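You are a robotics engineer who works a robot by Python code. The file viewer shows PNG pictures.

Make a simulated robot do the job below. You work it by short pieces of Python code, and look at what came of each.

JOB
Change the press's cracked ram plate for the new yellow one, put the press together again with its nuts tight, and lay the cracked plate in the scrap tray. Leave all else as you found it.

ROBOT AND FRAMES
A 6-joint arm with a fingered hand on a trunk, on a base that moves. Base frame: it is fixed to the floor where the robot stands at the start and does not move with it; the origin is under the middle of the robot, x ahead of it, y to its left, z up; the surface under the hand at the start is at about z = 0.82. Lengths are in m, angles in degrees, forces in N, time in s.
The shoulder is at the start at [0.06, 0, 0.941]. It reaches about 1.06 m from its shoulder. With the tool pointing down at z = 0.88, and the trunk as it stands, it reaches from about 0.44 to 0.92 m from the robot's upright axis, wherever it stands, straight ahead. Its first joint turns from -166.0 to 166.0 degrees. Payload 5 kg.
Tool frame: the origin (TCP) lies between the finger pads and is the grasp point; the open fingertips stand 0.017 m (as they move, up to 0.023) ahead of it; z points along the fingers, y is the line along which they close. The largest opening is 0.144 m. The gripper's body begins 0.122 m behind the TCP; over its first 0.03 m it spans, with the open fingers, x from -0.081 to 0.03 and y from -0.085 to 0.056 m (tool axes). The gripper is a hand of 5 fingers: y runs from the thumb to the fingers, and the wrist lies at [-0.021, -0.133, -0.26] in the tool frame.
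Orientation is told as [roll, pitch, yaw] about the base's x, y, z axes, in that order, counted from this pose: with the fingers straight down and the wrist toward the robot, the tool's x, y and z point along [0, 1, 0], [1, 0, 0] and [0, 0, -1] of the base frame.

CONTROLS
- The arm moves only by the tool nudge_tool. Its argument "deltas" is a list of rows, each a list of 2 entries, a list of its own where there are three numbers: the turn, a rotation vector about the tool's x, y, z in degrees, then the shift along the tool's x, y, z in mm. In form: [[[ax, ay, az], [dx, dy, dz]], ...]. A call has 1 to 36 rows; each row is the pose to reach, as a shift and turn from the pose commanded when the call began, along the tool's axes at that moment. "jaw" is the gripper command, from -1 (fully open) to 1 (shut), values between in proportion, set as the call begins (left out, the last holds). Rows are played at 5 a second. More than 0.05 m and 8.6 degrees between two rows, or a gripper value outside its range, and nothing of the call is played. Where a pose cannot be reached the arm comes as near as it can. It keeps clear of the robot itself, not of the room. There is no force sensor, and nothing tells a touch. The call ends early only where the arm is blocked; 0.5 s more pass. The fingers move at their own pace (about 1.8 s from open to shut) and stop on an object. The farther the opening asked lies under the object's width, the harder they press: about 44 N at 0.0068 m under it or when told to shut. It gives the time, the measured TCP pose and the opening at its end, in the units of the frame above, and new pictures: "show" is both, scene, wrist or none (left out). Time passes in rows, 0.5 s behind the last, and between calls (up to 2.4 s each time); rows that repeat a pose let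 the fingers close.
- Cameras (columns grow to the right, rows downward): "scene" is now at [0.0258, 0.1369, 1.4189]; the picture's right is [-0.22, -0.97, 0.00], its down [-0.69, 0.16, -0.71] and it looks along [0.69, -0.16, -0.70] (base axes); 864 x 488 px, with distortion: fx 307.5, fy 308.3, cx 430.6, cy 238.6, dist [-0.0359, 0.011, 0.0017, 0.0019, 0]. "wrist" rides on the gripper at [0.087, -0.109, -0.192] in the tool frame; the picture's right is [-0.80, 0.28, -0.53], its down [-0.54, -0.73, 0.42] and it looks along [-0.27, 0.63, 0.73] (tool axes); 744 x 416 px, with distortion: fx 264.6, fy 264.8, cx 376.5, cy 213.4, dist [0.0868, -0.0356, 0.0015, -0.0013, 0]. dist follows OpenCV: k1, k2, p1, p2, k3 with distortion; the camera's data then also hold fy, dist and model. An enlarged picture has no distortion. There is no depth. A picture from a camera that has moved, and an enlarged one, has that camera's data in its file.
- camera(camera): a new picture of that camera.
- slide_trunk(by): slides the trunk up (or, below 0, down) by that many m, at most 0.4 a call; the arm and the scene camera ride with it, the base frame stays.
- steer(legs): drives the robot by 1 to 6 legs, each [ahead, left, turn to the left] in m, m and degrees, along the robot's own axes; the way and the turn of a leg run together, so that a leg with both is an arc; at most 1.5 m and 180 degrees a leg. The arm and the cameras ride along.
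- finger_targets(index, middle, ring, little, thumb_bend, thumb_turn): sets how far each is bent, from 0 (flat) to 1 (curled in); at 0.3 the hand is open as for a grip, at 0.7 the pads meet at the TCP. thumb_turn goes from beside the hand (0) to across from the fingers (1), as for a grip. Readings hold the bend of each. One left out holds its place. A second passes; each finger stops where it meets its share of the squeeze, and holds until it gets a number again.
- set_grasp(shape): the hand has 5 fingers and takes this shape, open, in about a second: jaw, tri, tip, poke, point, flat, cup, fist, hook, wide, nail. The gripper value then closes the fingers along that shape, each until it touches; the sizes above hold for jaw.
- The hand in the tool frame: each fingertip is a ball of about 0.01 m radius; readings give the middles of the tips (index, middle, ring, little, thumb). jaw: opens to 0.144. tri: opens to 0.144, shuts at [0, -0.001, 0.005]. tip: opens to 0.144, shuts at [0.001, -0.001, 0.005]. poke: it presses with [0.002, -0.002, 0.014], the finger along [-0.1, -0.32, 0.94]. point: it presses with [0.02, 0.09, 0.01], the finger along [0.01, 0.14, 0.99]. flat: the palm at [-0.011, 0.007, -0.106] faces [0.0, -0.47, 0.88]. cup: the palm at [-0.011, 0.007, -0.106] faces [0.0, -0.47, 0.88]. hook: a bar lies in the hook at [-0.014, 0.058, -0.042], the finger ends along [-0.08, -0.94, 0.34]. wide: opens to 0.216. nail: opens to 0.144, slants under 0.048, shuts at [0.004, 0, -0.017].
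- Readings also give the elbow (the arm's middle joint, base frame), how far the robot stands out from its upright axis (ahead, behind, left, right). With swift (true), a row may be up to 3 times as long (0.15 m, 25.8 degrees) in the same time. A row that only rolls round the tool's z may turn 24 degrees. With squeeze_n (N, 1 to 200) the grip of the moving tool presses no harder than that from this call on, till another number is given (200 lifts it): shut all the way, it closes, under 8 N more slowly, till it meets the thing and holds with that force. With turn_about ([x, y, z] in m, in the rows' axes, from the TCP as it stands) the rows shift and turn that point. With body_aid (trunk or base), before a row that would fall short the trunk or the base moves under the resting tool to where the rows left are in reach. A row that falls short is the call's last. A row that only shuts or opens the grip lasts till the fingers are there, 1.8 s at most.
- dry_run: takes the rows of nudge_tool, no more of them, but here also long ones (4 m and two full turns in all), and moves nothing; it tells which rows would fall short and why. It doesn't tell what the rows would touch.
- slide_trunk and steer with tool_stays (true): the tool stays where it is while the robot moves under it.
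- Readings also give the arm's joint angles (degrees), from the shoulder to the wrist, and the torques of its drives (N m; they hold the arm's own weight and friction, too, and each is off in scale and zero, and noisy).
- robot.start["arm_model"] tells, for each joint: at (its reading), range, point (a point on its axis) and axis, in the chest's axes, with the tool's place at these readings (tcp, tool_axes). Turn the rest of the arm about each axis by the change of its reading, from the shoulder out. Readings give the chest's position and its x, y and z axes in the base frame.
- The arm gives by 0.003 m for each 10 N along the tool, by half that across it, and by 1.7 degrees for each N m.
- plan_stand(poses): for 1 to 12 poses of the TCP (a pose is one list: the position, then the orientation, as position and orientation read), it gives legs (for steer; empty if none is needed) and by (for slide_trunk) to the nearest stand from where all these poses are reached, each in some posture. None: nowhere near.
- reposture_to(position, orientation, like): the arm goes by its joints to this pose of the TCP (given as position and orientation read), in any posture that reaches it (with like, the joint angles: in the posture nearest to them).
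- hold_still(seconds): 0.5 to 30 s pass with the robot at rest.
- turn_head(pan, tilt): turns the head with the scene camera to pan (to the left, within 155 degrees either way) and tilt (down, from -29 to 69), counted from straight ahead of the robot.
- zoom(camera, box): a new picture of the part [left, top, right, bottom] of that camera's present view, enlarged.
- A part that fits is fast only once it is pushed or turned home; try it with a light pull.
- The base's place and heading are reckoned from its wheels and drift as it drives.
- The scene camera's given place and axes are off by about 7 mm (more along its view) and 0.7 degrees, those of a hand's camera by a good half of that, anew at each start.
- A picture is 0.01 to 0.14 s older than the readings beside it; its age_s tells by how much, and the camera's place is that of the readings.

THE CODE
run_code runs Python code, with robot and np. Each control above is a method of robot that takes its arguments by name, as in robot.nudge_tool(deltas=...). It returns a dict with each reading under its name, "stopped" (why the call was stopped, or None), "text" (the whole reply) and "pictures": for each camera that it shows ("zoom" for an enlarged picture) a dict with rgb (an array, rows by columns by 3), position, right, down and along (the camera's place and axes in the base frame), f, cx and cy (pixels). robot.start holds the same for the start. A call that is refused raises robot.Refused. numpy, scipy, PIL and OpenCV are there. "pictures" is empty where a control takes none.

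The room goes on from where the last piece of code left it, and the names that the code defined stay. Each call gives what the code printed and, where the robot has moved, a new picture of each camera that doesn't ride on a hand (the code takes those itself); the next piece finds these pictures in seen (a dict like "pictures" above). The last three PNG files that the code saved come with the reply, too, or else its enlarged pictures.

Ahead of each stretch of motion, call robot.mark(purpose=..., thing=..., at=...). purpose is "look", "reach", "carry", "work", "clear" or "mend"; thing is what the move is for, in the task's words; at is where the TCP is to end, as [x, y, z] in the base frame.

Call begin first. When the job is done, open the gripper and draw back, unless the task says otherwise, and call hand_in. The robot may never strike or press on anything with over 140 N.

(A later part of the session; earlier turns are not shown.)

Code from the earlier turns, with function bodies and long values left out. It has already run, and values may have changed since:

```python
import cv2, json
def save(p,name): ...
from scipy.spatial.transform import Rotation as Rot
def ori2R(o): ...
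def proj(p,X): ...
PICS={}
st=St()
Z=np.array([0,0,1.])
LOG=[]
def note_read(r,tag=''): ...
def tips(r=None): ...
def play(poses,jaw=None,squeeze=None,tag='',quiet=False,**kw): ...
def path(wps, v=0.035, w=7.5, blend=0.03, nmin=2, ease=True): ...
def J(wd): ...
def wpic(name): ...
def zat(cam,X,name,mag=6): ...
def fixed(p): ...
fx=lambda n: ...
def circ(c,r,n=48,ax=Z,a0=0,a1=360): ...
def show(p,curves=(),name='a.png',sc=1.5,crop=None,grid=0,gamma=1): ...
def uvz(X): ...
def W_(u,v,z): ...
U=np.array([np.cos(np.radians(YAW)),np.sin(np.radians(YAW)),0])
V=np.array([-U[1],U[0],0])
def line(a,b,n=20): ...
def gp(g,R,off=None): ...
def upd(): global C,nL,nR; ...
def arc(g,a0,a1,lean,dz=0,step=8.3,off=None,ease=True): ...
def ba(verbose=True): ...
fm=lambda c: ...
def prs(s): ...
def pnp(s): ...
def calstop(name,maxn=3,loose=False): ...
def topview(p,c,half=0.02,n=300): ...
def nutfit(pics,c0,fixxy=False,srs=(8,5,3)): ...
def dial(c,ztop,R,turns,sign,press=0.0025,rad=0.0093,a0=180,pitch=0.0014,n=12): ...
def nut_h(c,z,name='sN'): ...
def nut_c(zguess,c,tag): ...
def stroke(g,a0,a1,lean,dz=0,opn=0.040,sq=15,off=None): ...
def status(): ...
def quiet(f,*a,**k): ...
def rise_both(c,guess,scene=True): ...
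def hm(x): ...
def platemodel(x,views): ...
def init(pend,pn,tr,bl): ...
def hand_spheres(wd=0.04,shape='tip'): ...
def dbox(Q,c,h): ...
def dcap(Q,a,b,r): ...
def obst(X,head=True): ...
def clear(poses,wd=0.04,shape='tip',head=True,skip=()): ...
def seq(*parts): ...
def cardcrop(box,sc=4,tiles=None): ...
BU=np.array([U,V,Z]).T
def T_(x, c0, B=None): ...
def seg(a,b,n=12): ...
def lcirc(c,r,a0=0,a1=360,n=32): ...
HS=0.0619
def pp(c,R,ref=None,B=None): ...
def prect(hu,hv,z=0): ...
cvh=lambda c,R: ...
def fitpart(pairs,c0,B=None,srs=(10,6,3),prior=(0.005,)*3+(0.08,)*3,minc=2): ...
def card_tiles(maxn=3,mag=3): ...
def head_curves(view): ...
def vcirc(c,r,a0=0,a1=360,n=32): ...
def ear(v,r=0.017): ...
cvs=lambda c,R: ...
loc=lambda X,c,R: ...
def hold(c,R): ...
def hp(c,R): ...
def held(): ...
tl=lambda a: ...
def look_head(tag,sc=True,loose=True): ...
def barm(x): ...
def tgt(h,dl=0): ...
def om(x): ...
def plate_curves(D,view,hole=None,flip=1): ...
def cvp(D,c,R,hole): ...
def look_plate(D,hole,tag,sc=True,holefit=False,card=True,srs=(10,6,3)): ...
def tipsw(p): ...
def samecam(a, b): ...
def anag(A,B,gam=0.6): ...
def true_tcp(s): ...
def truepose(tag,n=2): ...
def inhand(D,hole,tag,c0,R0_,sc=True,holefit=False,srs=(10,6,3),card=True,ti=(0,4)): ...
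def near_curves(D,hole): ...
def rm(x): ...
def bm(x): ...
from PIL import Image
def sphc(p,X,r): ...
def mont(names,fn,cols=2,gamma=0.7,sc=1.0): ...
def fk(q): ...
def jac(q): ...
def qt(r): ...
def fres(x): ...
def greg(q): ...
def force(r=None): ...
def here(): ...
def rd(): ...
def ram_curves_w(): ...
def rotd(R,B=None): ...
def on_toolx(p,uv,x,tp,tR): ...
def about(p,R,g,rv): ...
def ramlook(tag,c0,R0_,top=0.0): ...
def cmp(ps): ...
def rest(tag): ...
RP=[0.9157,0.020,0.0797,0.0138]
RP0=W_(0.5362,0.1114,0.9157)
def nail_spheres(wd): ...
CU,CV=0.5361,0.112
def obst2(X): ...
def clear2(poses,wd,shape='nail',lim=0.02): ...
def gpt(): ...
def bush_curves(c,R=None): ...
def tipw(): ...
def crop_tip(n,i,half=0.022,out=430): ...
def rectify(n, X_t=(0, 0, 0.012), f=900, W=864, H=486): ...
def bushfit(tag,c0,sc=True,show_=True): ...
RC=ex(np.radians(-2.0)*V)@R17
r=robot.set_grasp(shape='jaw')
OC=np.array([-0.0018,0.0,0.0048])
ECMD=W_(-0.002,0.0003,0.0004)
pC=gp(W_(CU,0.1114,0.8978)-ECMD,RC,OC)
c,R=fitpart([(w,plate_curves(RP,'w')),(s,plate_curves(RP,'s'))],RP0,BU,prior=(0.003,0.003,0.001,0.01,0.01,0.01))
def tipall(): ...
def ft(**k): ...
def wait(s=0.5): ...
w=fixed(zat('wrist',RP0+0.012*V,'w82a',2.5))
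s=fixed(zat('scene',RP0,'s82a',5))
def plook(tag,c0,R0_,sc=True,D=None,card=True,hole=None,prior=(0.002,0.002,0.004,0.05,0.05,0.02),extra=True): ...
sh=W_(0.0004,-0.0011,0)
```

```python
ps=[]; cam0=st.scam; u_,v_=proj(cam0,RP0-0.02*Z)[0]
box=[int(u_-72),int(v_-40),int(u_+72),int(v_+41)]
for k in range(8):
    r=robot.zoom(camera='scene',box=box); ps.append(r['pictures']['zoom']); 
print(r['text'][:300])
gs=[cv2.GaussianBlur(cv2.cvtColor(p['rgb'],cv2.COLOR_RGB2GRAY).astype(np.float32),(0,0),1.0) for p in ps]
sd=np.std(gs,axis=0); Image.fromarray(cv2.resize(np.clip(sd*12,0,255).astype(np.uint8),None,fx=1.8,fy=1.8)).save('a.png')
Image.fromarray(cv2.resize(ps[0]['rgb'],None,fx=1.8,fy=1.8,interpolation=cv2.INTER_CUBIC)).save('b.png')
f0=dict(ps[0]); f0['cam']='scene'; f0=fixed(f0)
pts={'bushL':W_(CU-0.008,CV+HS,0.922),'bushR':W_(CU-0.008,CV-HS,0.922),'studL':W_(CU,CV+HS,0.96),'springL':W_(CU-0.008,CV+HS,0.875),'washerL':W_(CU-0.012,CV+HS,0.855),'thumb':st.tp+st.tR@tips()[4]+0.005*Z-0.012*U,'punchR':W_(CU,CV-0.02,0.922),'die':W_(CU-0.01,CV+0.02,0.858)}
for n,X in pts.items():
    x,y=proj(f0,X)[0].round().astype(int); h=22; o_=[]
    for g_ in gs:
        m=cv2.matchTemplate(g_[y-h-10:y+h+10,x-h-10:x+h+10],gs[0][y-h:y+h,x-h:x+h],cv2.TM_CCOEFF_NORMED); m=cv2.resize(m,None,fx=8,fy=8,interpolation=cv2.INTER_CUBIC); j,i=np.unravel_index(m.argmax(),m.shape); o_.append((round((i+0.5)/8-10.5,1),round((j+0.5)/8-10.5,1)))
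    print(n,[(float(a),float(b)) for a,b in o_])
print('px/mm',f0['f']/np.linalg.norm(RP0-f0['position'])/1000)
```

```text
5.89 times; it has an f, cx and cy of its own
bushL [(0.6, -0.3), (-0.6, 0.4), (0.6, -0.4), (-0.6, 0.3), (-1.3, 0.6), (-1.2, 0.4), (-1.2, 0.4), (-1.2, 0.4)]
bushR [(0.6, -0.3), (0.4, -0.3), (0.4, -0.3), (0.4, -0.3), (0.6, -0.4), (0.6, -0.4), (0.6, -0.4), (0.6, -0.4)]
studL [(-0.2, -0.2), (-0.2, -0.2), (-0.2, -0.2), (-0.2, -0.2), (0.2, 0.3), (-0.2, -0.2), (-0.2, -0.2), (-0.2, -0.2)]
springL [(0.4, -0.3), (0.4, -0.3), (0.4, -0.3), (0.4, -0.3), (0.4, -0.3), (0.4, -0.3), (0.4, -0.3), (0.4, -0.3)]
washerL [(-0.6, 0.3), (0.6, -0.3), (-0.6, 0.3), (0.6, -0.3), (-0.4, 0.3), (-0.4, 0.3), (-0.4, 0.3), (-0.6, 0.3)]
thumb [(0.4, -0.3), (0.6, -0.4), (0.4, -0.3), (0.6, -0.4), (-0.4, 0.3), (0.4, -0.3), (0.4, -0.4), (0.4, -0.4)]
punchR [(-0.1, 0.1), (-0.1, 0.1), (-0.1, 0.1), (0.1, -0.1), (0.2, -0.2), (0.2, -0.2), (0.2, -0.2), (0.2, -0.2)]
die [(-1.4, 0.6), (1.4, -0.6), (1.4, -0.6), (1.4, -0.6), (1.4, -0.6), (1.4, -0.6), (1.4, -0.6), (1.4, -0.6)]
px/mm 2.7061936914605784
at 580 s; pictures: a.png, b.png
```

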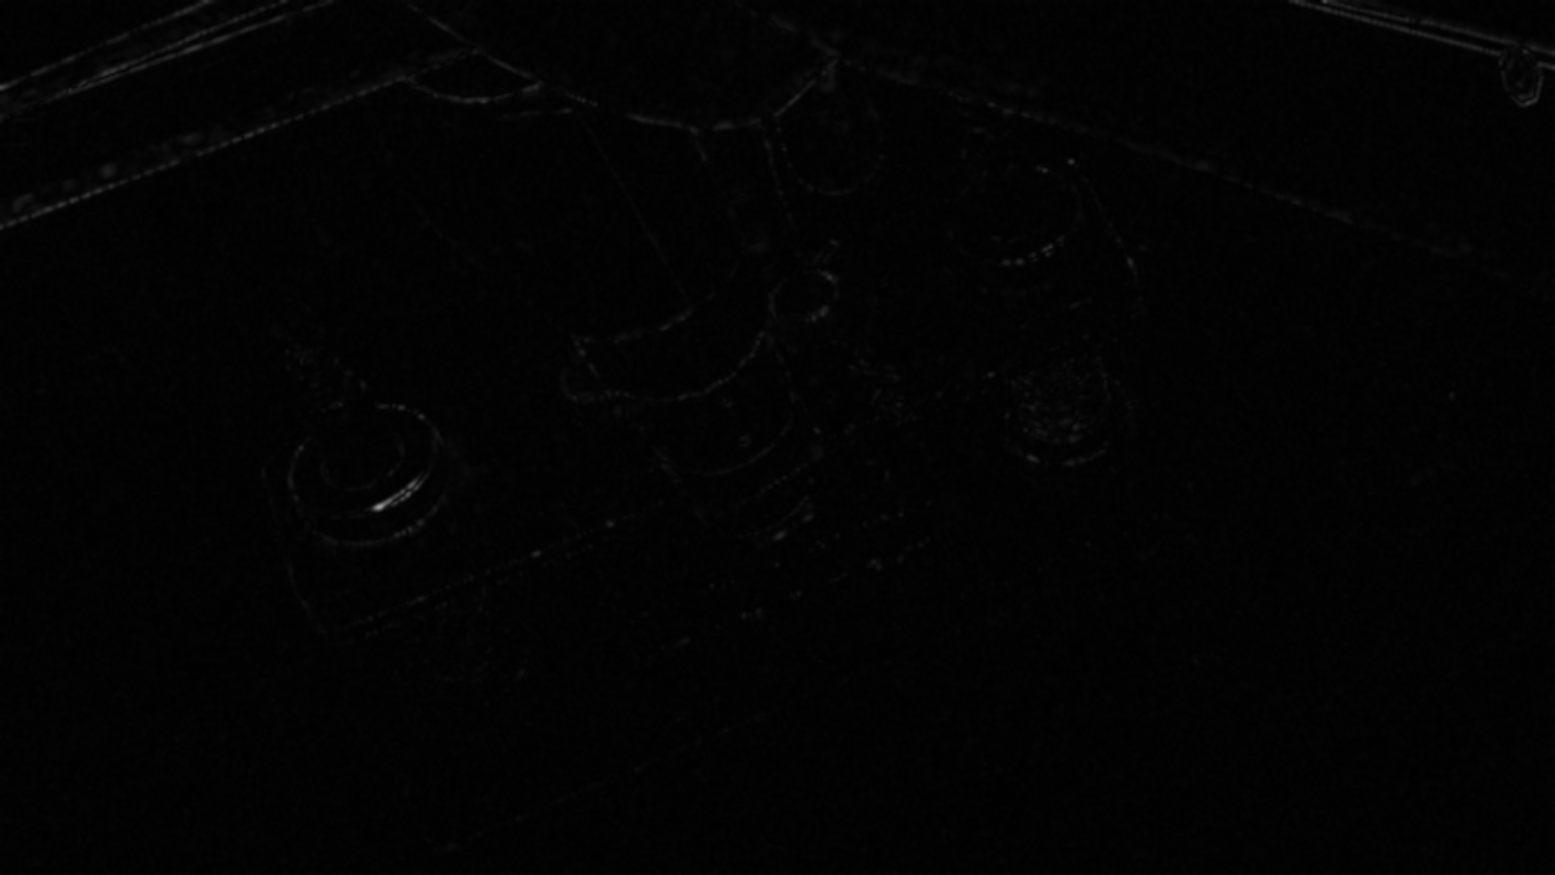

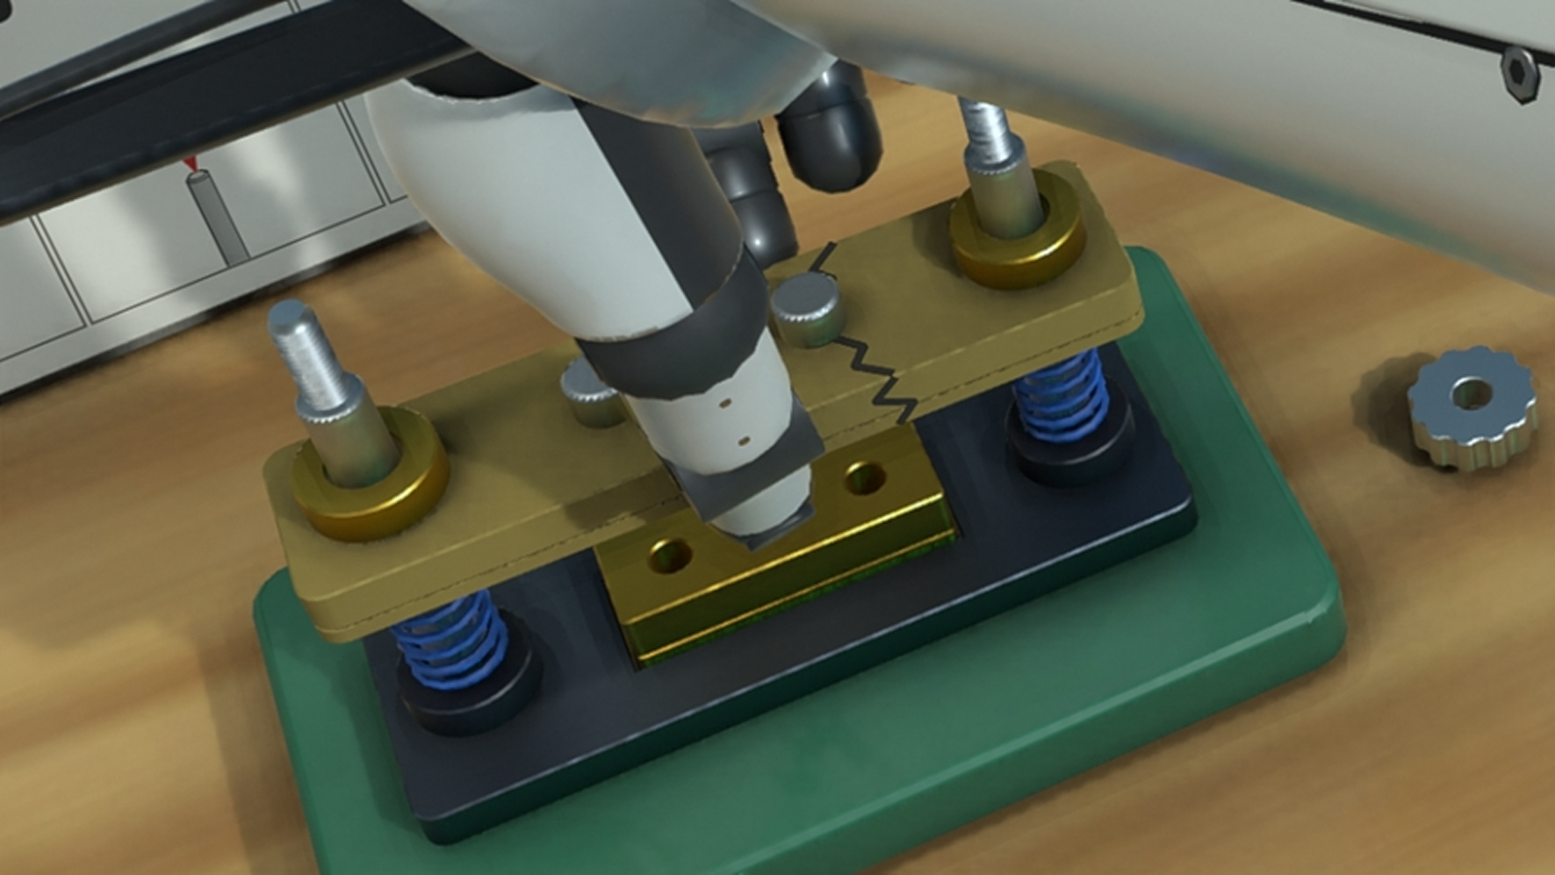

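```python
for k in range(3):
    wait(0.5); print(status(),st.r['orientation'],st.r['joint torques'])
print(LOG[-4]['r'])
truepose('84'); print(tipall())
c,R=plook('84',RP0,BU,card=True,prior=(0.002,0.002,0.002,0.02,0.03,0.01))
w=fixed(zat('wrist',RP0+0.005*V,'w84b',5)); Tt=st.tp+tips()@st.tR.T
show(w,cvp(RP,c,R,0.013)[:2]+[sphc(w,Tt[0],0.009),sphc(w,Tt[1],0.009),sphc(w,Tt[4],0.0105)],'c.png',sc=1.8,gamma=0.6)
```

```text
582.9 [0.6, 0.6, 0.54, 0.54, 0.61, 1.0] [[7.6, 27.0, 7.2], [-16.1, 27.2, 6.2], [-0.3, -29.4, 4.8]] F uvz [1.4 0.5 9.4] M [0.05 0.03 0.13]
t 583 err [-1.9  1.3  4.8] w 0.0430 tips [[7.6, 27.0, 7.2], [-0.3, -29.4, 4.8]] [-0.1, -2.3, 16.7] [0.18, -15.4, 0.28, -19.78, -0.57, -0.88, -0.1]
583.6 [0.6, 0.6, 0.54, 0.54, 0.61, 1.0] [[7.6, 27.0, 7.2], [-16.1, 27.2, 6.2], [-0.3, -29.4, 4.8]] F uvz [1.7 0.2 9.3] M [0.07 0.02 0.09]
t 584 err [-2.   1.3  4.7] w 0.0433 tips [[7.6, 27.0, 7.2], [-0.3, -29.4, 4.8]] [-0.1, -2.3, 16.7] [-0.04, -15.37, 0.3, -19.7, -0.52, -0.87, -0.14]
584.3 [0.6, 0.6, 0.54, 0.54, 0.61, 1.0] [[7.6, 27.0, 7.2], [-16.1, 27.2, 6.2], [-0.3, -29.4, 4.8]] F uvz [1.5 0.5 9.5] M [0.05 0.02 0.13]
t 584 err [-1.9  1.3  4.7] w 0.0433 tips [[7.6, 27.0, 7.2], [-0.3, -29.4, 4.8]] [-0.1, -2.3, 16.7] [0.16, -15.26, 0.32, -19.63, -0.55, -0.85, -0.11]
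{'stopped': None, 'clock': 571.0, 'position': [0.4814, 0.2641, 0.9167], 'orientation': [-0.4, -2.2, 16.8], 'width': 0.0384, 'shape': 'fingers', 'bend': [0.62, 0.61, 0.54, 0.54, 0.59, 1.0], 'fingertips': [[0.009, 0.0244, 0.0059], [-0.0153, 0.0259, 0.0063], [-0.0388, 0.0386, 0.0004], [-0.0607, 0.0415, -0.0168], [0.0022, -0.0279, 0.0044]], 'joint angles': [-34.8, -12.8, 0.0, 125.6, -31.7, 36.3, 23.9], 'joint torques': [-3.53, -12.19, 0.34, -19.14, 1.32, -1.45, 0.93], 'elbow': [0.0286, -0.0235, 1.2955], "joints allow a turn about the tool's z of": [210.0, 0.0], 'trunk travel left (down, up)': [-0.35, 0.24], 'robot x, y, heading': [0.0004, -0.0002, 0.0], 'stands out': [0.573, 0.319, 0.327, 0.319], 'chest position': [0.0008, 0.0004, 0.9415], 'chest axes': [[1.0, -0.0001, -0.0002], [0.0001, 1.0, -0.0006], [0.0002, 0.0006, 1.0]], 'head pan, tilt': [-12.8, 44.6]}
true-cmd uvz mm [-1.3  0.3  4.4] z 0.9186
[[564.3, 119.6, 912.5], [564.4, 95.9, 913.5], [507.8, 111.9, 912.7]]
true-cmd uvz mm [-1.3  0.3  4.4] z 0.9186
fit: n 225 med|res| 0.49
 plate [534.7 111.4 915.6] [0.16 0.99 0.27] tips on plate [[29.6, 8.1, -2.7], [29.6, -15.6, -1.5], [-26.9, 0.6, -3.4]]
at 594 s; pictures: scene, b.png, w84b.png, c.png
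```

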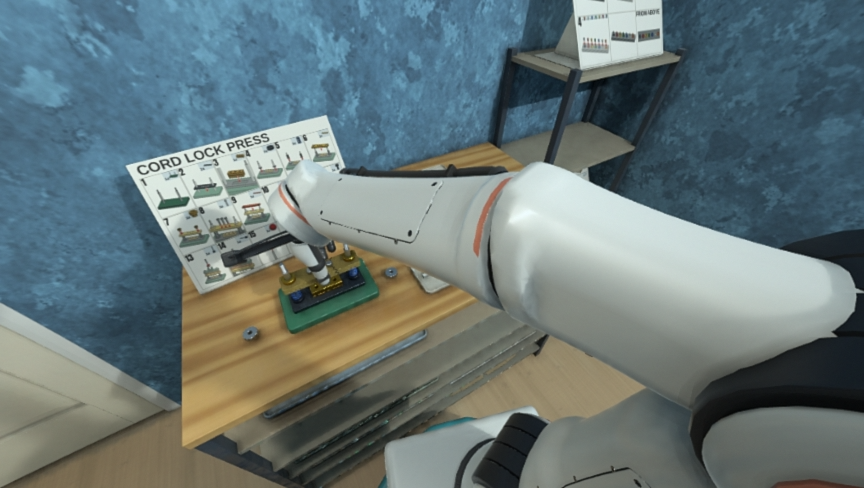

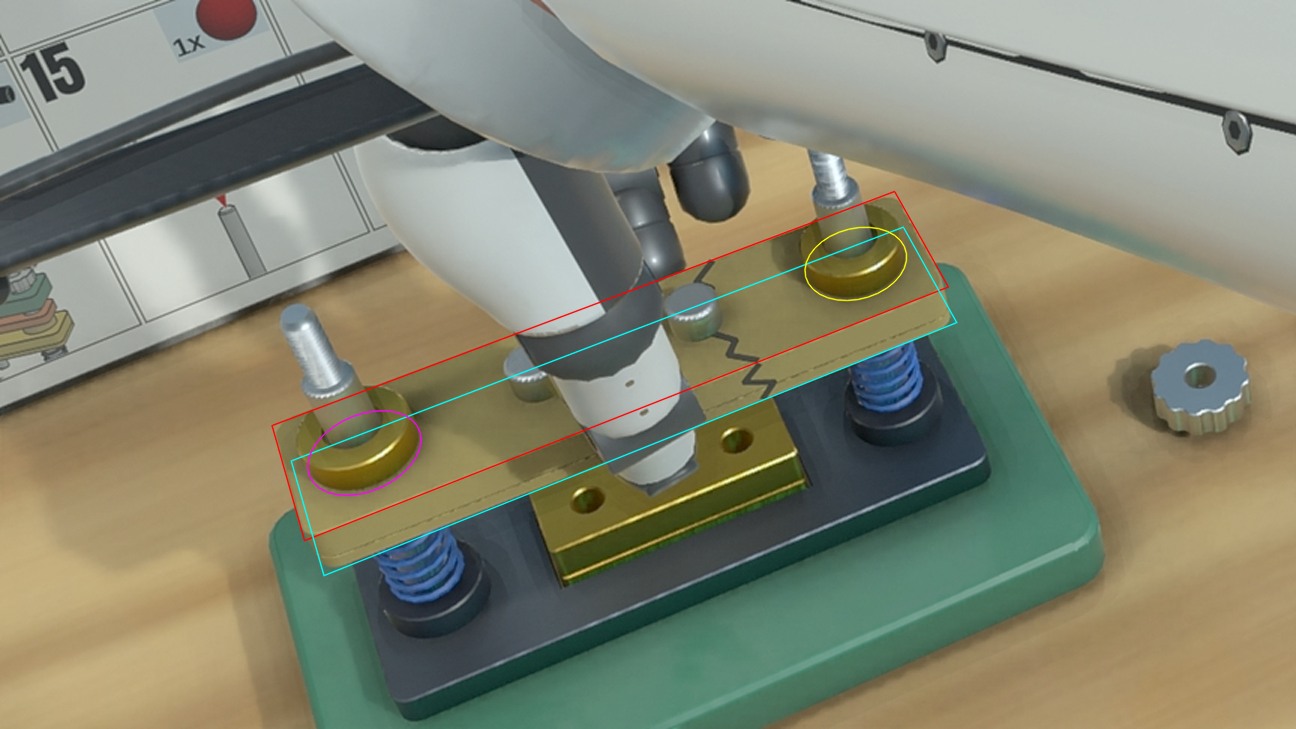

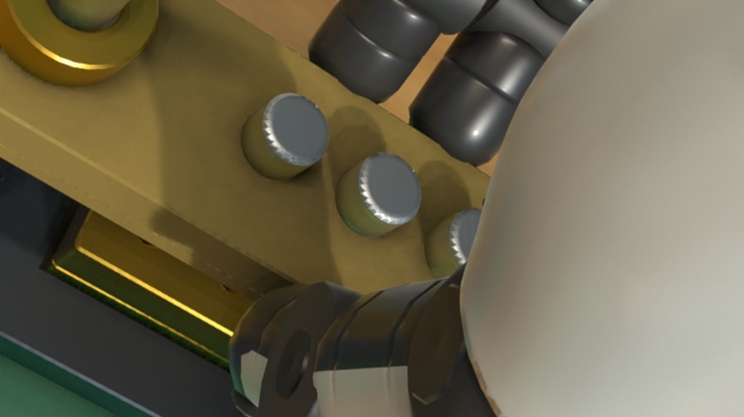

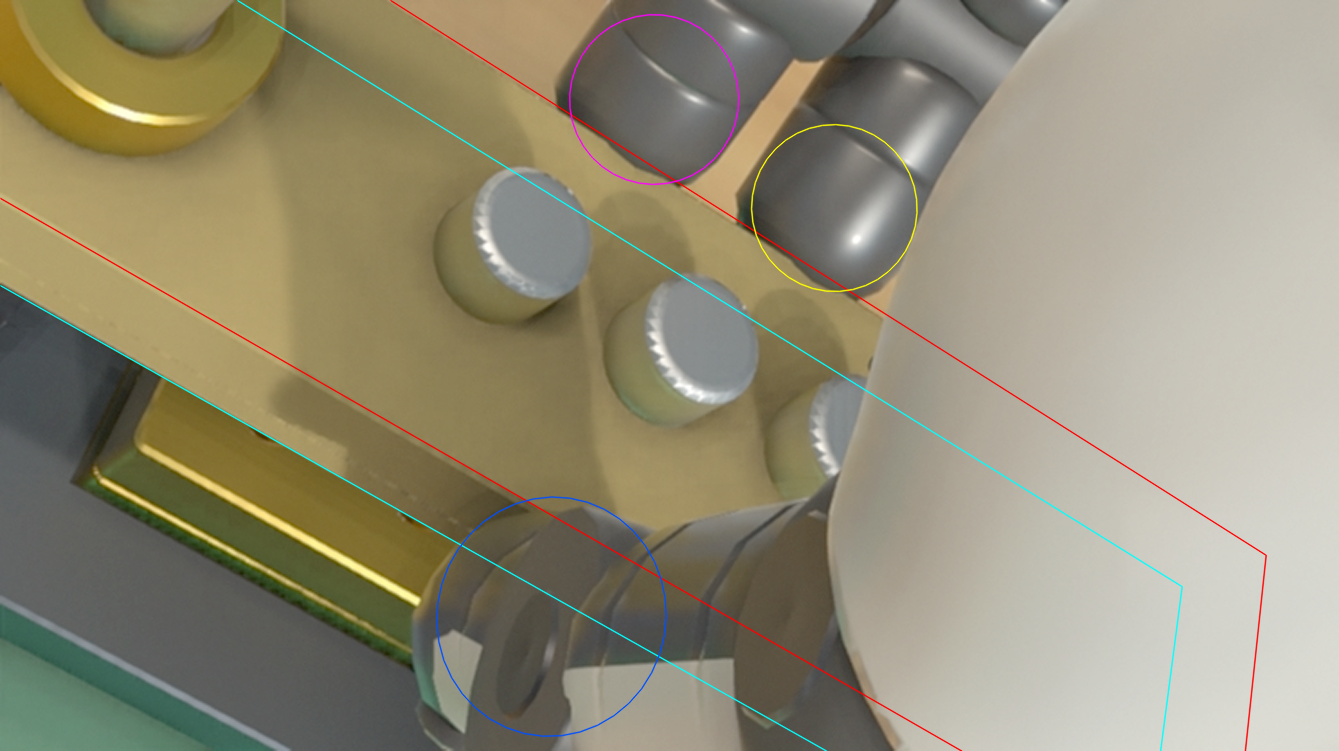

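```python
for n in ['s25a','w37a','w81a','s71a']:
    p=PICS[n]; print(n,p['rgb'].shape,(p['tips'][[0,1,4]]*1000).round(1).tolist())
f=fx('s25a'); show(f,[],'a.png',sc=3,gamma=0.55,grid=20,crop=(100,40,620,310))
f=fx('w37a'); show(f,[],'b.png',sc=2,gamma=0.55,grid=20)
f=fx('w81a'); show(f,[],'c.png',sc=2,gamma=0.55,grid=20)
```

```text
s25a (486, 864, 3) [[14.0, 34.1, 5.8], [-13.7, 34.2, 6.2], [-0.5, -34.8, 3.7]]
w37a (417, 744, 3) [[11.7, 21.1, 5.0], [-13.5, 21.1, 3.9], [0.1, -19.9, 3.1]]
w81a (417, 744, 3) [[9.3, 38.0, 5.9], [-16.3, 38.2, 5.7], [0.1, -39.3, 4.3]]
s71a (486, 864, 3) [[1.4, 19.8, 5.2], [-11.8, -3.0, -82.7], [0.5, -21.9, 3.5]]
at 594 s; pictures: a.png, b.png, c.png
```

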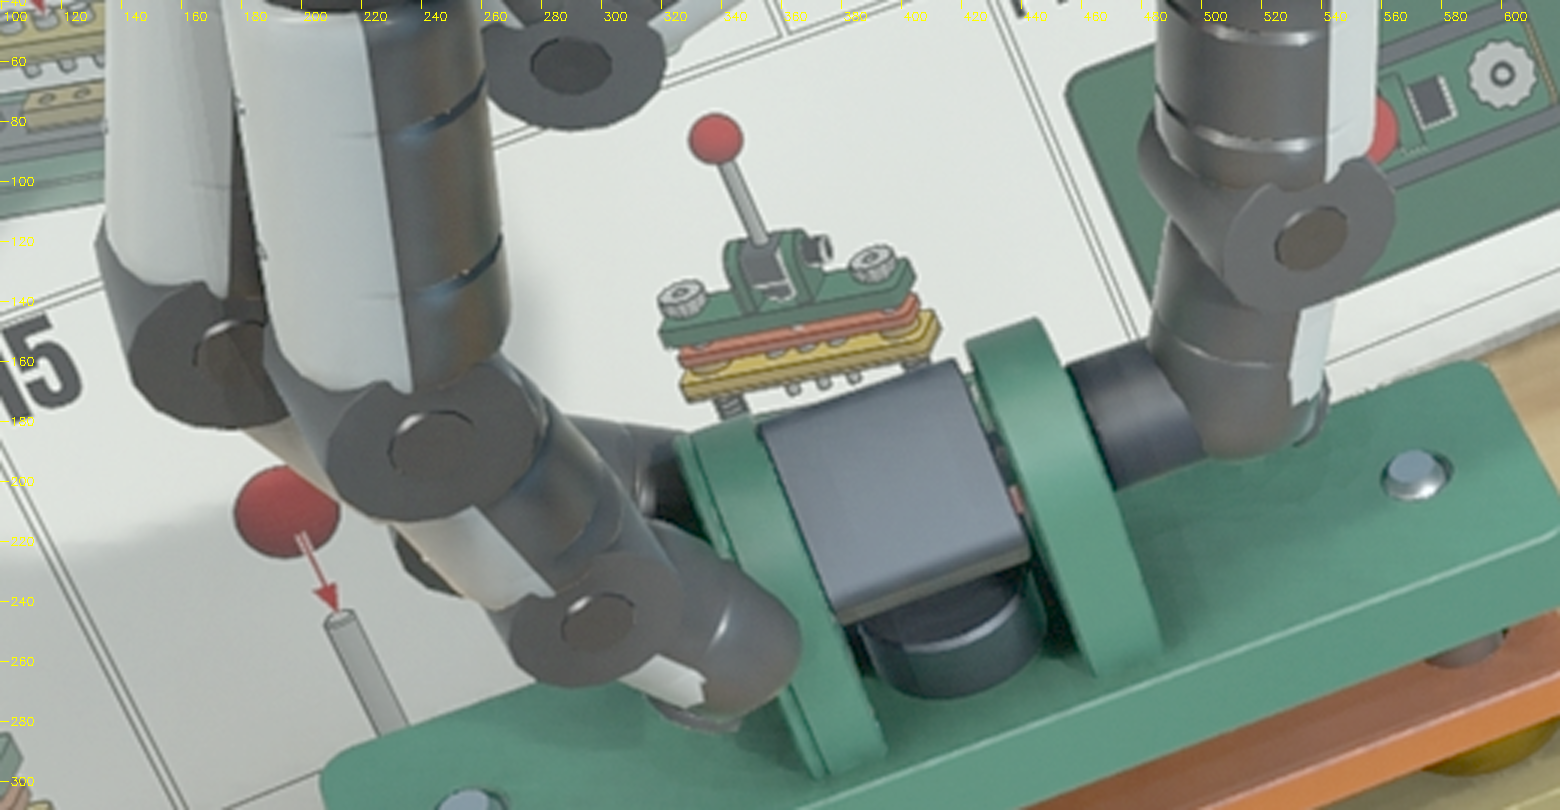

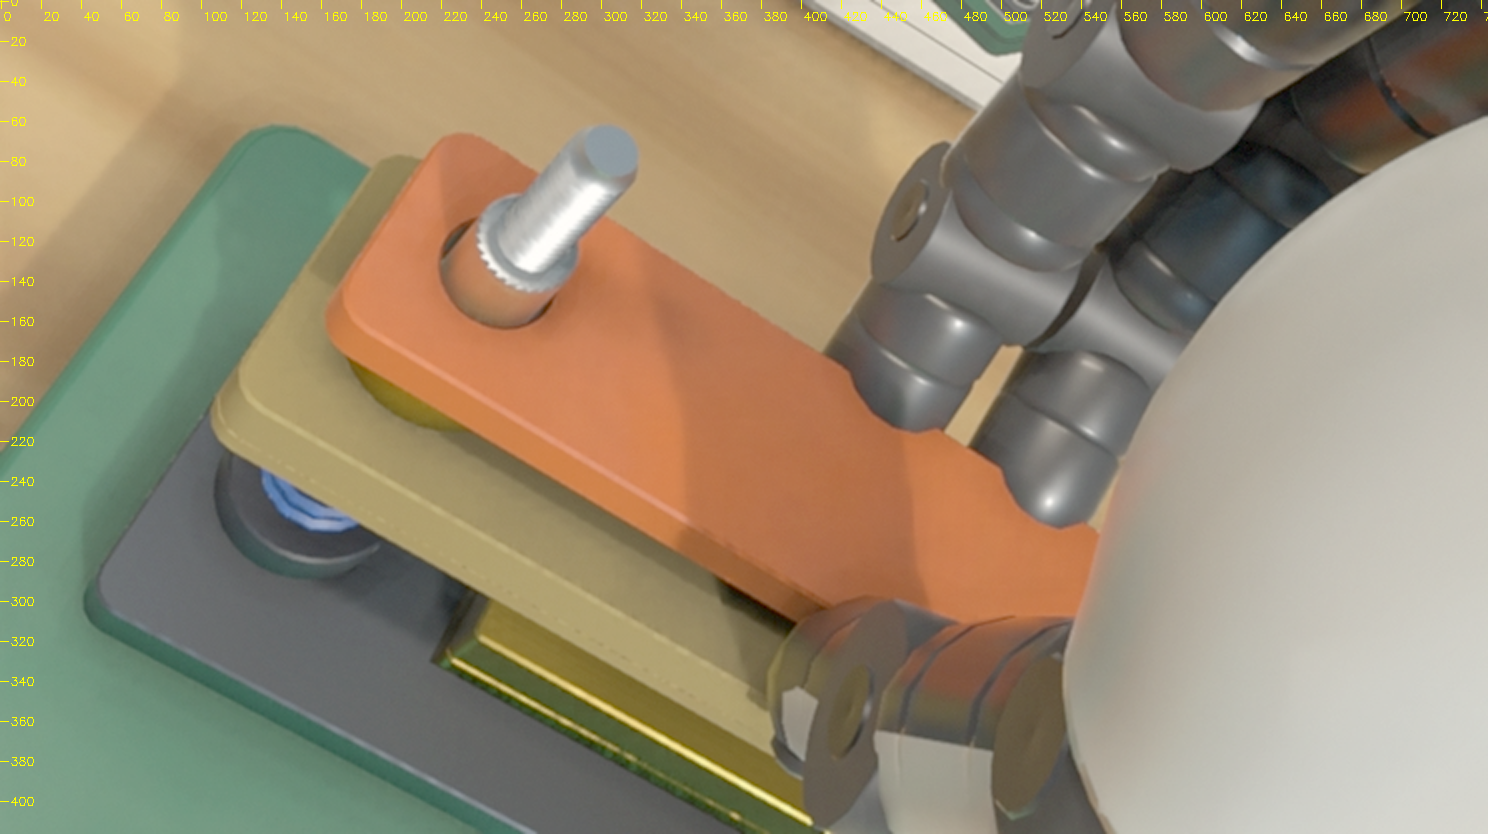

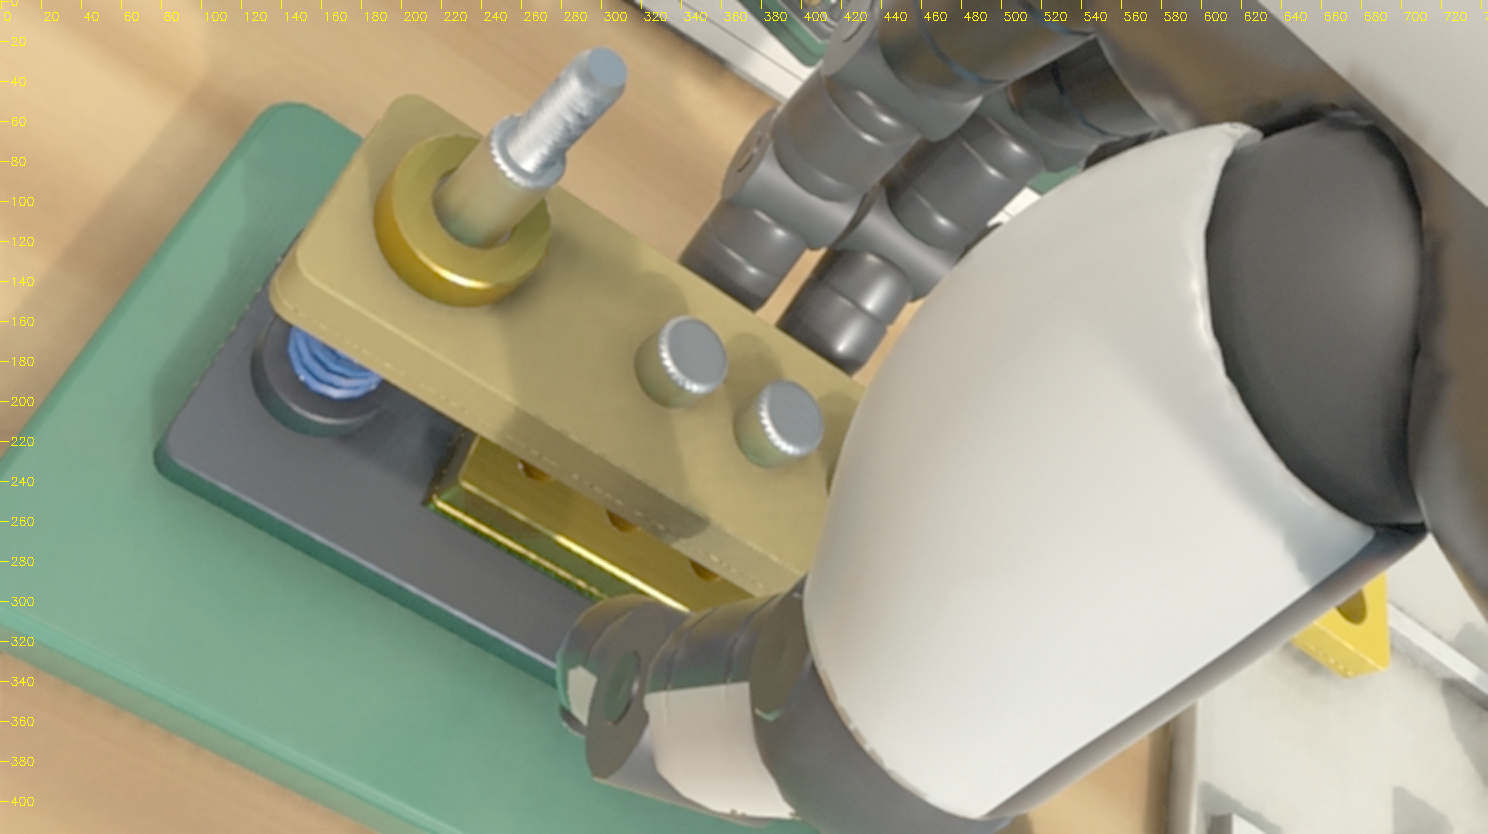

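```python
import time
p=robot.camera(camera='scene')['pictures']['scene']; save(p,'a.png')
zat('scene',RP0,'s85a',4); wpic('w85')
```

```text
at 598 s; pictures: a.png, s85a.png, w85.png
```

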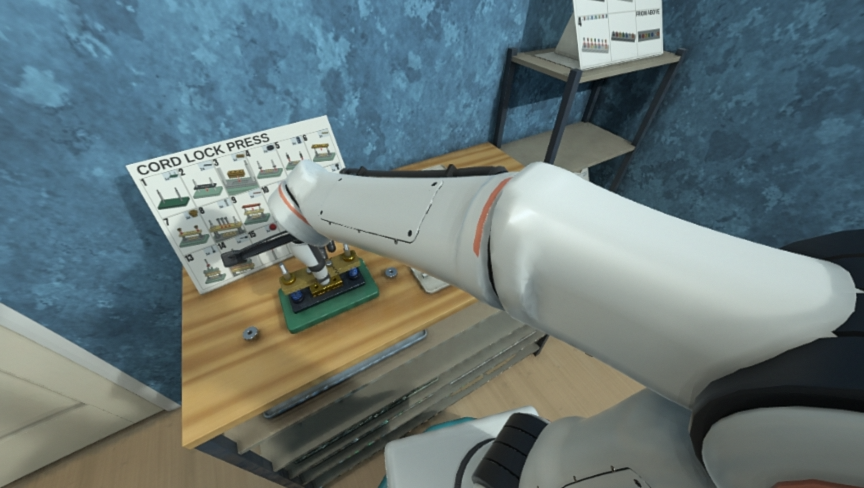

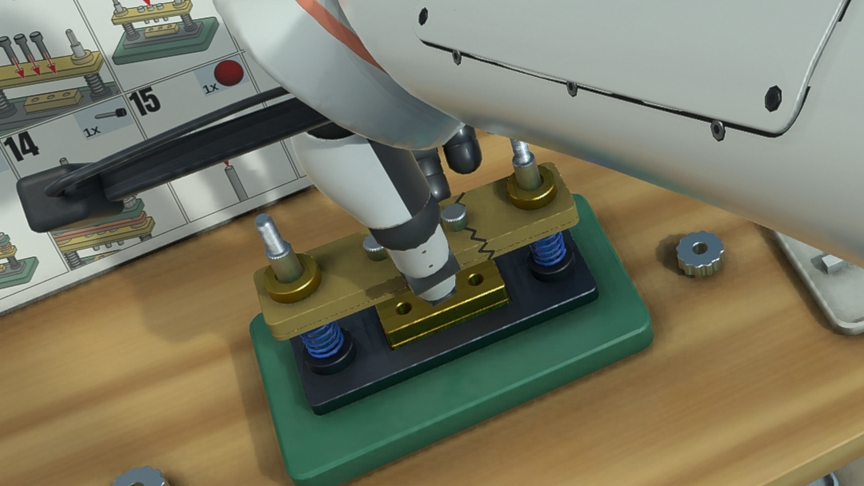

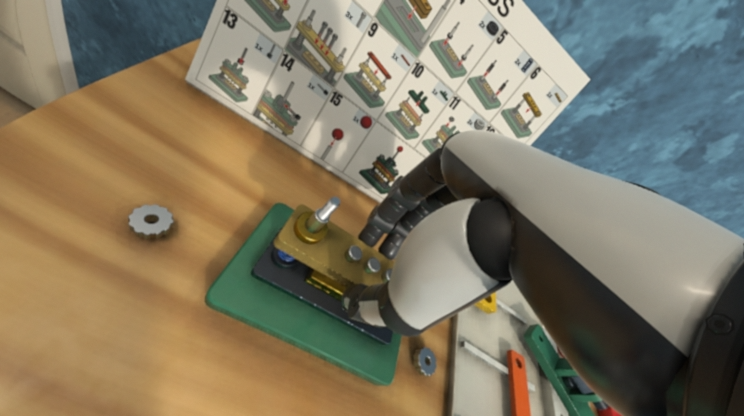

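```python
print(len(LOG))
for e in LOG[-62:]:
    r=e['r']
    try:
        t=np.array(r['fingertips'])*1000
        mp=np.array(r['position']); mR=ori2R(r['orientation'])
        print('%.1f %s cz %.4f d %s rot %s I %s T %s %s'%(r['clock'],r.get('shape'),e['cp'][2],(uvz(mp-e['cp'])*1000).round(1),np.degrees(uvz(Rot.from_matrix(mR@e['cR'].T).as_rotvec())).round(1),t[0].round(1),t[4].round(1),force(r)))
    except Exception as ex_: print('err',ex_)
```

```text
6 36.7  6.4] T [  0.  -39.4   4.2] F uvz [ 1.2  0.2 -1. ] M [0.1  0.15 0.14]
445.9 tri cz 0.9107 d [-3.3 -0.  17.5] rot [ 0.3 -0.6  0.1] I [10.9  8.9  1. ] T [ 0.3  1.2 -6.9] F uvz [-21.   -4.6  46.5] M [ 0.04 -0.03  0.08]
450.0 tri cz 0.9237 d [-2.9  0.5 15.5] rot [0.1 0.3 1. ] I [ 8.  -6.7 -0.1] T [ -1.2  25.5 -12.8] F uvz [-0.4  0.2  0.3] M [-0.18  0.14 -0.11]
450.9 tri cz 0.9476 d [ 1.2  0.9 -0.7] rot [ 0.3 -0.3  0. ] I [ 8.8 -2.6 -3.6] T [  1.4  26.8 -16.7] F uvz [-0.6 -0.1 -0.1] M [-0.   -0.12 -0.06]
451.7 tri cz 0.9476 d [ 1.2  0.9 -0.9] rot [ 0.3 -0.3  0. ] I [ 8.8 -2.6 -3.6] T [  0.1  27.9 -17.1] F uvz [ 0.1 -0.  -0. ] M [-0.02  0.06  0.  ]
457.4 tri cz 0.9476 d [ 1.2  0.9 -0.9] rot [ 0.3 -0.3  0. ] I [11.6 12.3  5. ] T [  0.6  27.8 -14.9] F uvz [ 0.2 -0.2 -0.5] M [ 0.01 -0.05 -0.01]
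459.7 tri cz 0.9087 d [0.1 0.  3.1] rot [-0.1 -0.4 -0. ] I [12.4 27.6  4.3] T [  1.4 -26.1   2. ] F uvz [ 0.9 -0.6 15.4] M [-0.03  0.13 -0.03]
462.3 tri cz 0.9087 d [-0.3 -1.3 -0.2] rot [-0.3 -0.1 -0. ] I [11.1 30.7  5.6] T [ -0.1 -28.7   4. ] F uvz [ 3.6 -0.4 -1.8] M [ 0.02 -0.08  0.07]
463.1 tri cz 0.9087 d [-0.7 -1.3 -0.4] rot [-0.2 -0.1 -0. ] I [12.  29.4  4.5] T [  0.4 -25.7   4.1] F uvz [ 2.2 -1.  -1.9] M [0.01 0.04 0.05]
464.4 tri cz 0.9187 d [0.5 2.1 8.9] rot [-0.  -0.6 -0. ] I [11.  20.   3.4] T [ 0.4 -9.4 -1.3] F uvz [ 2.1  0.8 22. ] M [ 0.02 -0.1   0.18]
469.7 tri cz 0.9347 d [-1.6  0.7  0.7] rot [-0.2  0.   0. ] I [12.1 39.2  4.9] T [  0.  -41.9   4.1] F uvz [-0.7 -0.1  0.6] M [0.   0.03 0.04]
471.5 tri cz 0.9552 d [-0.8  0.3  1.9] rot [-0.3 -0.1 -0.3] I [12.1 39.2  4.9] T [  0.  -41.9   4.1] F uvz [-1.5 -0.2 -0.2] M [ 0.03 -0.08 -0.02]
472.4 nail cz 0.9552 d [-0.8  0.4  1.9] rot [-0.3 -0.1 -0.3] I [ 0.7 78.9  5.3] T [  0.  -82.4   3.6] F uvz [-0.8  0.4  0.2] M [-0.03  0.06 -0.1 ]
482.2 nail cz 0.8888 d [-1.8 -0.5  0.8] rot [-0.3  0.  -0.3] I [  2.3  34.  -16.2] T [  1.8 -35.1 -17.8] F uvz [-1.2  0.4  0.4] M [-0.08  0.13 -0.12]
483.6 nail cz 0.8888 d [-1.9 -0.1 -1.3] rot [-0.3  0.  -0.3] I [  3.3  26.3 -15.9] T [  3.1 -28.2 -18.1] F uvz [ 0.3  0.2 -1.3] M [0.21 0.04 0.11]
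484.5 nail cz 0.8888 d [-0.9  1.5  3.1] rot [-0.1 -0.1 -0.5] I [  2.6  23.2 -16.1] T [  3.1 -26.5 -18.9] F uvz [0.9 1.2 8.5] M [ 0.16  0.17 -0.19]
488.9 nail cz 0.8933 d [-0.7  0.9  0.2] rot [ 1.   0.1 -0.1] I [  2.6  23.2 -16.1] T [  3.1 -26.5 -18.9] F uvz [0.9 0.1 2.8] M [0.54 0.33 0.04]
502.6 nail cz 0.8959 d [-1.9  0.9  2.4] rot [ 0.7  0.3 -0.5] I [  3.   24.  -17.9] T [  3.1 -26.5 -18.9] F uvz [2.6 0.1 6.8] M [ 0.77  0.26 -0.37]
509.6 nail cz 0.8959 d [-1.   1.1  0.5] rot [ 0.7 -0.  -0.4] I [  2.8  24.3 -16.2] T [  2.5 -25.8 -17.5] F uvz [ 1.9 -0.5  4.6] M [ 0.37  0.15 -0.42]
511.3 nail cz 0.8959 d [-1.3  0.3 -0.2] rot [-0.2 -0.1 -0.2] I [  2.6  24.  -16.1] T [  2.5 -25.8 -17.5] F uvz [ 0.5  0.2 -5.6] M [0.16 0.19 0.13]
512.7 nail cz 0.9097 d [-0.7 -0.2  0.5] rot [-0.3  0.3  0. ] I [  2.6  24.  -16.1] T [  3.9 -26.1 -17.8] F uvz [ 0.4  1.3 -7.2] M [0.05 0.01 0.07]
515.4 nail cz 0.9462 d [-1.2  0.7  2.5] rot [-0.1  0.2  0. ] I [  4.3  13.5 -15.3] T [  2.9 -17.3 -18. ] F uvz [-0.2 -0.2 -1.1] M [ 0.25 -0.    0.25]
518.2 nail cz 0.9231 d [-2.6  1.3 -0.1] rot [-0.4  0.2 -0.1] I [  2.9  28.  -15.2] T [  3.  -28.5 -18.5] F uvz [ 0.1  0.  -0.9] M [-0.11  0.22 -0.06]
519.6 nail cz 0.9108 d [-2.3  0.7 -0.4] rot [-0.1  0.1 -0.1] I [  2.9  28.  -15.2] T [  3.  -28.5 -18.5] F uvz [ 2.2  1.2 -4.3] M [-0.04 -0.02 -0.07]
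520.7 nail cz 0.9108 d [-1.  -0.5  2.7] rot [-0.1  0.  -0.1] I [  3.4  20.4 -15.9] T [  3.1 -20.2 -17. ] F uvz [-0.8 -2.9  3.5] M [-0.07  0.1  -0.12]
522.5 nail cz 0.9248 d [-2.2  1.   0.5] rot [-0.1  0.  -0.1] I [  4.   13.4 -17.4] T [  4.4 -15.7 -18.1] F uvz [-0.6 -0.4  0.4] M [-0.07  0.13 -0.11]
523.4 tip cz 0.9248 d [-2.5  0.8 -0. ] rot [-0.1  0.  -0.1] I [ 0.3 79.   5. ] T [ -0.1 -79.4   4.4] F uvz [ 1.4 -0.  -2.3] M [-0.14  0.11 -0.16]
524.7 tip cz 0.9266 d [-0.9 -1.1  0.6] rot [-0.1  0.  -0.1] I [ 0.2 40.5  6.3] T [  0.  -49.5   4.6] F uvz [-0.4 -0.2 -1. ] M [-0.01 -0.06  0.01]
526.8 tip cz 0.9266 d [-1.1 -0.8  1.9] rot [-0.1  0.  -0.1] I [-0.2 22.2  5.2] T [  0.  -24.6   4.3] F uvz [ 0.6 -0.   1.1] M [-0.12  0.11 -0.08]
527.5 tip cz 0.9266 d [-1.2 -0.9  1.8] rot [-0.1  0.  -0.1] I [ 1.4 19.8  5.2] T [  0.5 -21.9   3.5] F uvz [-1.2 -0.9  2.9] M [-0.09  0.08 -0.11]
529.0 tip cz 0.9336 d [-1.   0.7  2.5] rot [-0.1  0.  -0.1] I [ 1.9 14.9  3.7] T [  1.2 -17.1   1.5] F uvz [-1.4 -1.3  2. ] M [-0.03  0.07 -0.1 ]
530.9 tip cz 0.9201 d [-1.2 -3.5  7.9] rot [-0.3  0.  -0.1] I [ 1.8 21.6  6.1] T [  0.  -23.9   3.9] F uvz [-1.  -9.1 19.9] M [-0.21 -0.04 -0.16]
537.4 tip cz 0.9282 d [-0.7  0.7  0.3] rot [-0.2 -0.1 -0.2] I [ 0.3 29.9  4.8] T [ -0.4 -30.4   3.1] F uvz [-0.   0.3 -0.4] M [-0.2  -0.05 -0.17]
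538.3 nail cz 0.9282 d [-1.2  0.4  1. ] rot [-0.1  0.  -0.3] I [ 0.2 76.2  5.9] T [ -0.2 -81.6   2.9] F uvz [ 0.3 -0.4 -0.6] M [-0.07  0.03 -0.04]
542.0 nail cz 0.9137 d [-1.6  1.2  0.9] rot [-0.2 -0.1 -0.2] I [  3.1  24.8 -15.7] T [  2.8 -25.9 -17.2] F uvz [-0.5 -0.  -0.6] M [-0.15 -0.   -0.15]
542.9 nail cz 0.9105 d [-4.   1.2 -0.6] rot [-0.2 -0.1 -0.2] I [  3.1  24.8 -15.7] T [  2.8 -25.9 -17.2] F uvz [-0.  -0.5 -1.2] M [-0.04 -0.14 -0.08]
543.8 nail cz 0.9105 d [-1.1 -0.1  2.8] rot [-0.1 -0.4 -0.2] I [  3.9  17.1 -15.7] T [  2.9 -23.  -17.8] F uvz [ 7.4 -3.6  5.2] M [-0.07 -0.17 -0.09]
550.4 nail cz 0.9295 d [-2.5  1.1 -0.9] rot [-0.5  0.  -0.2] I [  2.2  32.2 -15.6] T [  1.8 -31.7 -18.2] F uvz [ 2.   1.  -3.1] M [-0.12 -0.02 -0.09]
551.3 tip cz 0.9295 d [-2.5  0.9 -0.7] rot [-0.5  0.  -0.2] I [-0.3 80.1  2.7] T [  1.2 -80.5   3.6] F uvz [ 0.8 -0.3 -1.4] M [-0.12  0.   -0.1 ]
554.1 tip cz 0.9295 d [-2.5  0.9 -0.8] rot [-0.5  0.  -0.2] I [ 0.3 26.4  5.7] T [ -0.2 -26.7   5.1] F uvz [ 0.8 -0.2 -1.1] M [-0.08  0.03 -0.04]
555.0 tip cz 0.9295 d [-0.5 -1.2  7.6] rot [-0.5 -0.4 -0.4] I [ 1.7 16.1  6. ] T [  0.1 -17.1   4.6] F uvz [ 1.4 -6.8 20.2] M [-0.28 -0.27 -0.2 ]
555.7 tip cz 0.9295 d [-0.3 -1.1 10. ] rot [-0.4 -0.4 -0.3] I [ 2.1 11.7  6.8] T [ -0.1 -15.5   3.8] F uvz [ 4.2 -4.  19.9] M [-0.18 -0.28 -0.18]
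556.6 tip cz 0.9315 d [-0.3 -0.8  8.1] rot [-0.4 -0.2 -0.3] I [ 2.1 11.7  6.8] T [ -1.2 -15.    4.5] F uvz [ 3.  -4.9 14.4] M [-0.21  0.07 -0.14]
558.7 tip cz 0.9554 d [-2.   1.7  1. ] rot [-0.3  0.  -0.2] I [-0.7 31.7  6.3] T [ -0.6 -33.6   4.7] F uvz [-0.3  0.5  0.5] M [-0.16  0.16 -0.13]
559.6 tri cz 0.9554 d [-0.8  1.  -0.2] rot [-0.1 -0.1 -0.2] I [10.5 77.1  7.1] T [ -0.2 -82.6   3.3] F uvz [ 0.6  0.3 -0.7] M [-0.02  0.12  0.03]
561.1 fingers cz 0.9554 d [-0.8  1.  -0.1] rot [-0.1 -0.1 -0.2] I [10.2 67.9  8. ] T [  5.7 -50.9   5.8] F uvz [-0.1 -0.1 -0.4] M [ 0.04 -0.06  0.07]
562.4 fingers cz 0.9554 d [-0.8  1.  -0.1] rot [-0.1 -0.1 -0.2] I [ 8.7 57.6  8.7] T [  0.6 -41.8   4.1] F uvz [ 0.  -0.1 -0.3] M [0.   0.04 0.02]
563.4 fingers cz 0.9554 d [-0.8  1.  -0.1] rot [-0.1 -0.1 -0.2] I [ 8.9 52.1  8.9] T [  0.6 -41.8   4.1] F uvz [ 0.1  0.2 -0. ] M [0.03 0.09 0.08]
564.3 jaw cz 0.9554 d [-0.7  1.  -0.3] rot [-0.1 -0.1 -0.2] I [ 7.9 80.3  4.1] T [ -0.7 -82.2   3.1] F uvz [ 0.1 -0.  -1. ] M [0.06 0.11 0.02]
567.8 jaw cz 0.9022 d [-1.5  1.2  0.3] rot [-0.1 -0.1 -0.2] I [ 9.3 38.   5.9] T [  0.1 -39.3   4.3] F uvz [-0.6  0.7  0.1] M [-0.05  0.25  0.03]
569.1 fingers cz 0.9022 d [-2.4 -0.9 -0.3] rot [-0.1 -0.1 -0.2] I [ 7.9 24.2  5. ] T [  2.5 -28.3   4.9] F uvz [ 1.6 -3.9 -2.3] M [ 0.02  0.03 -0.09]
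571.0 fingers cz 0.9142 d [-0.8  0.   2.5] rot [-0.4 -0.2 -0.2] I [ 9.  24.4  5.9] T [  2.2 -27.9   4.4] F uvz [ -6.1 -10.1  17.6] M [-0.25  0.13  0.49]
582.9 fingers cz 0.9142 d [-1.5  1.8  4.8] rot [-0.1 -0.3 -0.3] I [ 7.6 27.   7.2] T [ -0.3 -29.4   4.8] F uvz [1.4 0.5 9.4] M [0.05 0.03 0.13]
583.6 fingers cz 0.9142 d [-1.6  1.8  4.7] rot [-0.1 -0.3 -0.3] I [ 7.6 27.   7.2] T [ -0.3 -29.4   4.8] F uvz [1.7 0.2 9.3] M [0.07 0.02 0.09]
584.3 fingers cz 0.9142 d [-1.5  1.8  4.7] rot [-0.1 -0.3 -0.3] I [ 7.6 27.   7.2] T [ -0.3 -29.4   4.8] F uvz [1.5 0.5 9.5] M [0.05 0.02 0.13]
at 598 s; pictures: none, as the robot has not moved
```

```python
for n,pts in (('s25a',[('iDIP',(299,248),9),('iPIP',(243,189),9),('tIP',(537,119),0)]),('w37a',[('iDIP',(454,105),20),('tIP',(426,352),12)]),('w81a',[('iDIP',(374,75),20),('tIP',(311,343),12)])):
    p=fx(n); tp,tR=PICS[n]['tcp']; print(n,(PICS[n]['tips'][[0,4]]*1000).round(1).tolist(), 'cam in tool',((p['position']-tp)@tR*1000).round(0))
    for nm,uv,x in pts:
        print('  ',nm,[(xx,(on_toolx(p,uv,xx/1000,tp,tR)*1000).round(1).tolist()) for xx in (x-8,x,x+8)])
mont(['s25a','w37a','w81a','s85a'],'a.png')
print([k for k in PICS][-40:])
```

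```text
s25a [[14.0, 34.1, 5.8], [-0.5, -34.8, 3.7]] cam in tool [ 462.   17. -405.]
   iDIP [(1, [1.0, 47.8, 9.5]), (9, [9.0, 47.3, 2.3]), (17, [17.0, 46.7, -4.9])]
   iPIP [(1, [1.0, 56.3, -25.8]), (9, [9.0, 55.6, -32.4]), (17, [17.0, 54.9, -39.0])]
   tIP [(-8, [-8.0, -49.6, -5.0]), (0, [0.0, -48.5, -11.8]), (8, [8.0, -47.3, -18.6])]
w37a [[11.7, 21.1, 5.0], [0.1, -19.9, 3.1]] cam in tool [  84. -113. -193.]
   iDIP [(12, [12.0, 64.8, 25.3]), (20, [20.0, 45.1, 1.1]), (28, [28.0, 25.4, -23.1])]
   tIP [(4, [4.0, -22.9, -1.3]), (12, [12.0, -31.9, -20.5]), (20, [20.0, -40.9, -39.6])]
w81a [[9.3, 38.0, 5.9], [0.1, -39.3, 4.3]] cam in tool [  82. -114. -192.]
   iDIP [(12, [12.0, 67.7, 6.8]), (20, [20.0, 46.9, -15.9]), (28, [28.0, 26.2, -38.6])]
   tIP [(4, [4.0, -47.5, -7.9]), (12, [12.0, -54.3, -26.7]), (20, [20.0, -61.1, -45.6])]
['w66a', 's66a', 'w66b', 'w67a', 's67a', 'w68a', 's68a', 'w69a', 's69a', 'w70a', 's70a', 'w71a', 's71a', 'w72a', 's72a', 'w73a', 's73a', 'w74a', 's74a', 'w75a', 's75a', 'w76a', 's76a', 'w78a', 's78a', 'w79a', 's79a', 'w80a', 's80a', 'w81a', 's81a', 'w82a', 's82a', 'w83a', 's83a', 'w84a', 's84a', 'w84b', 's85a', 'w85']
at 598 s; pictures: a.png
```

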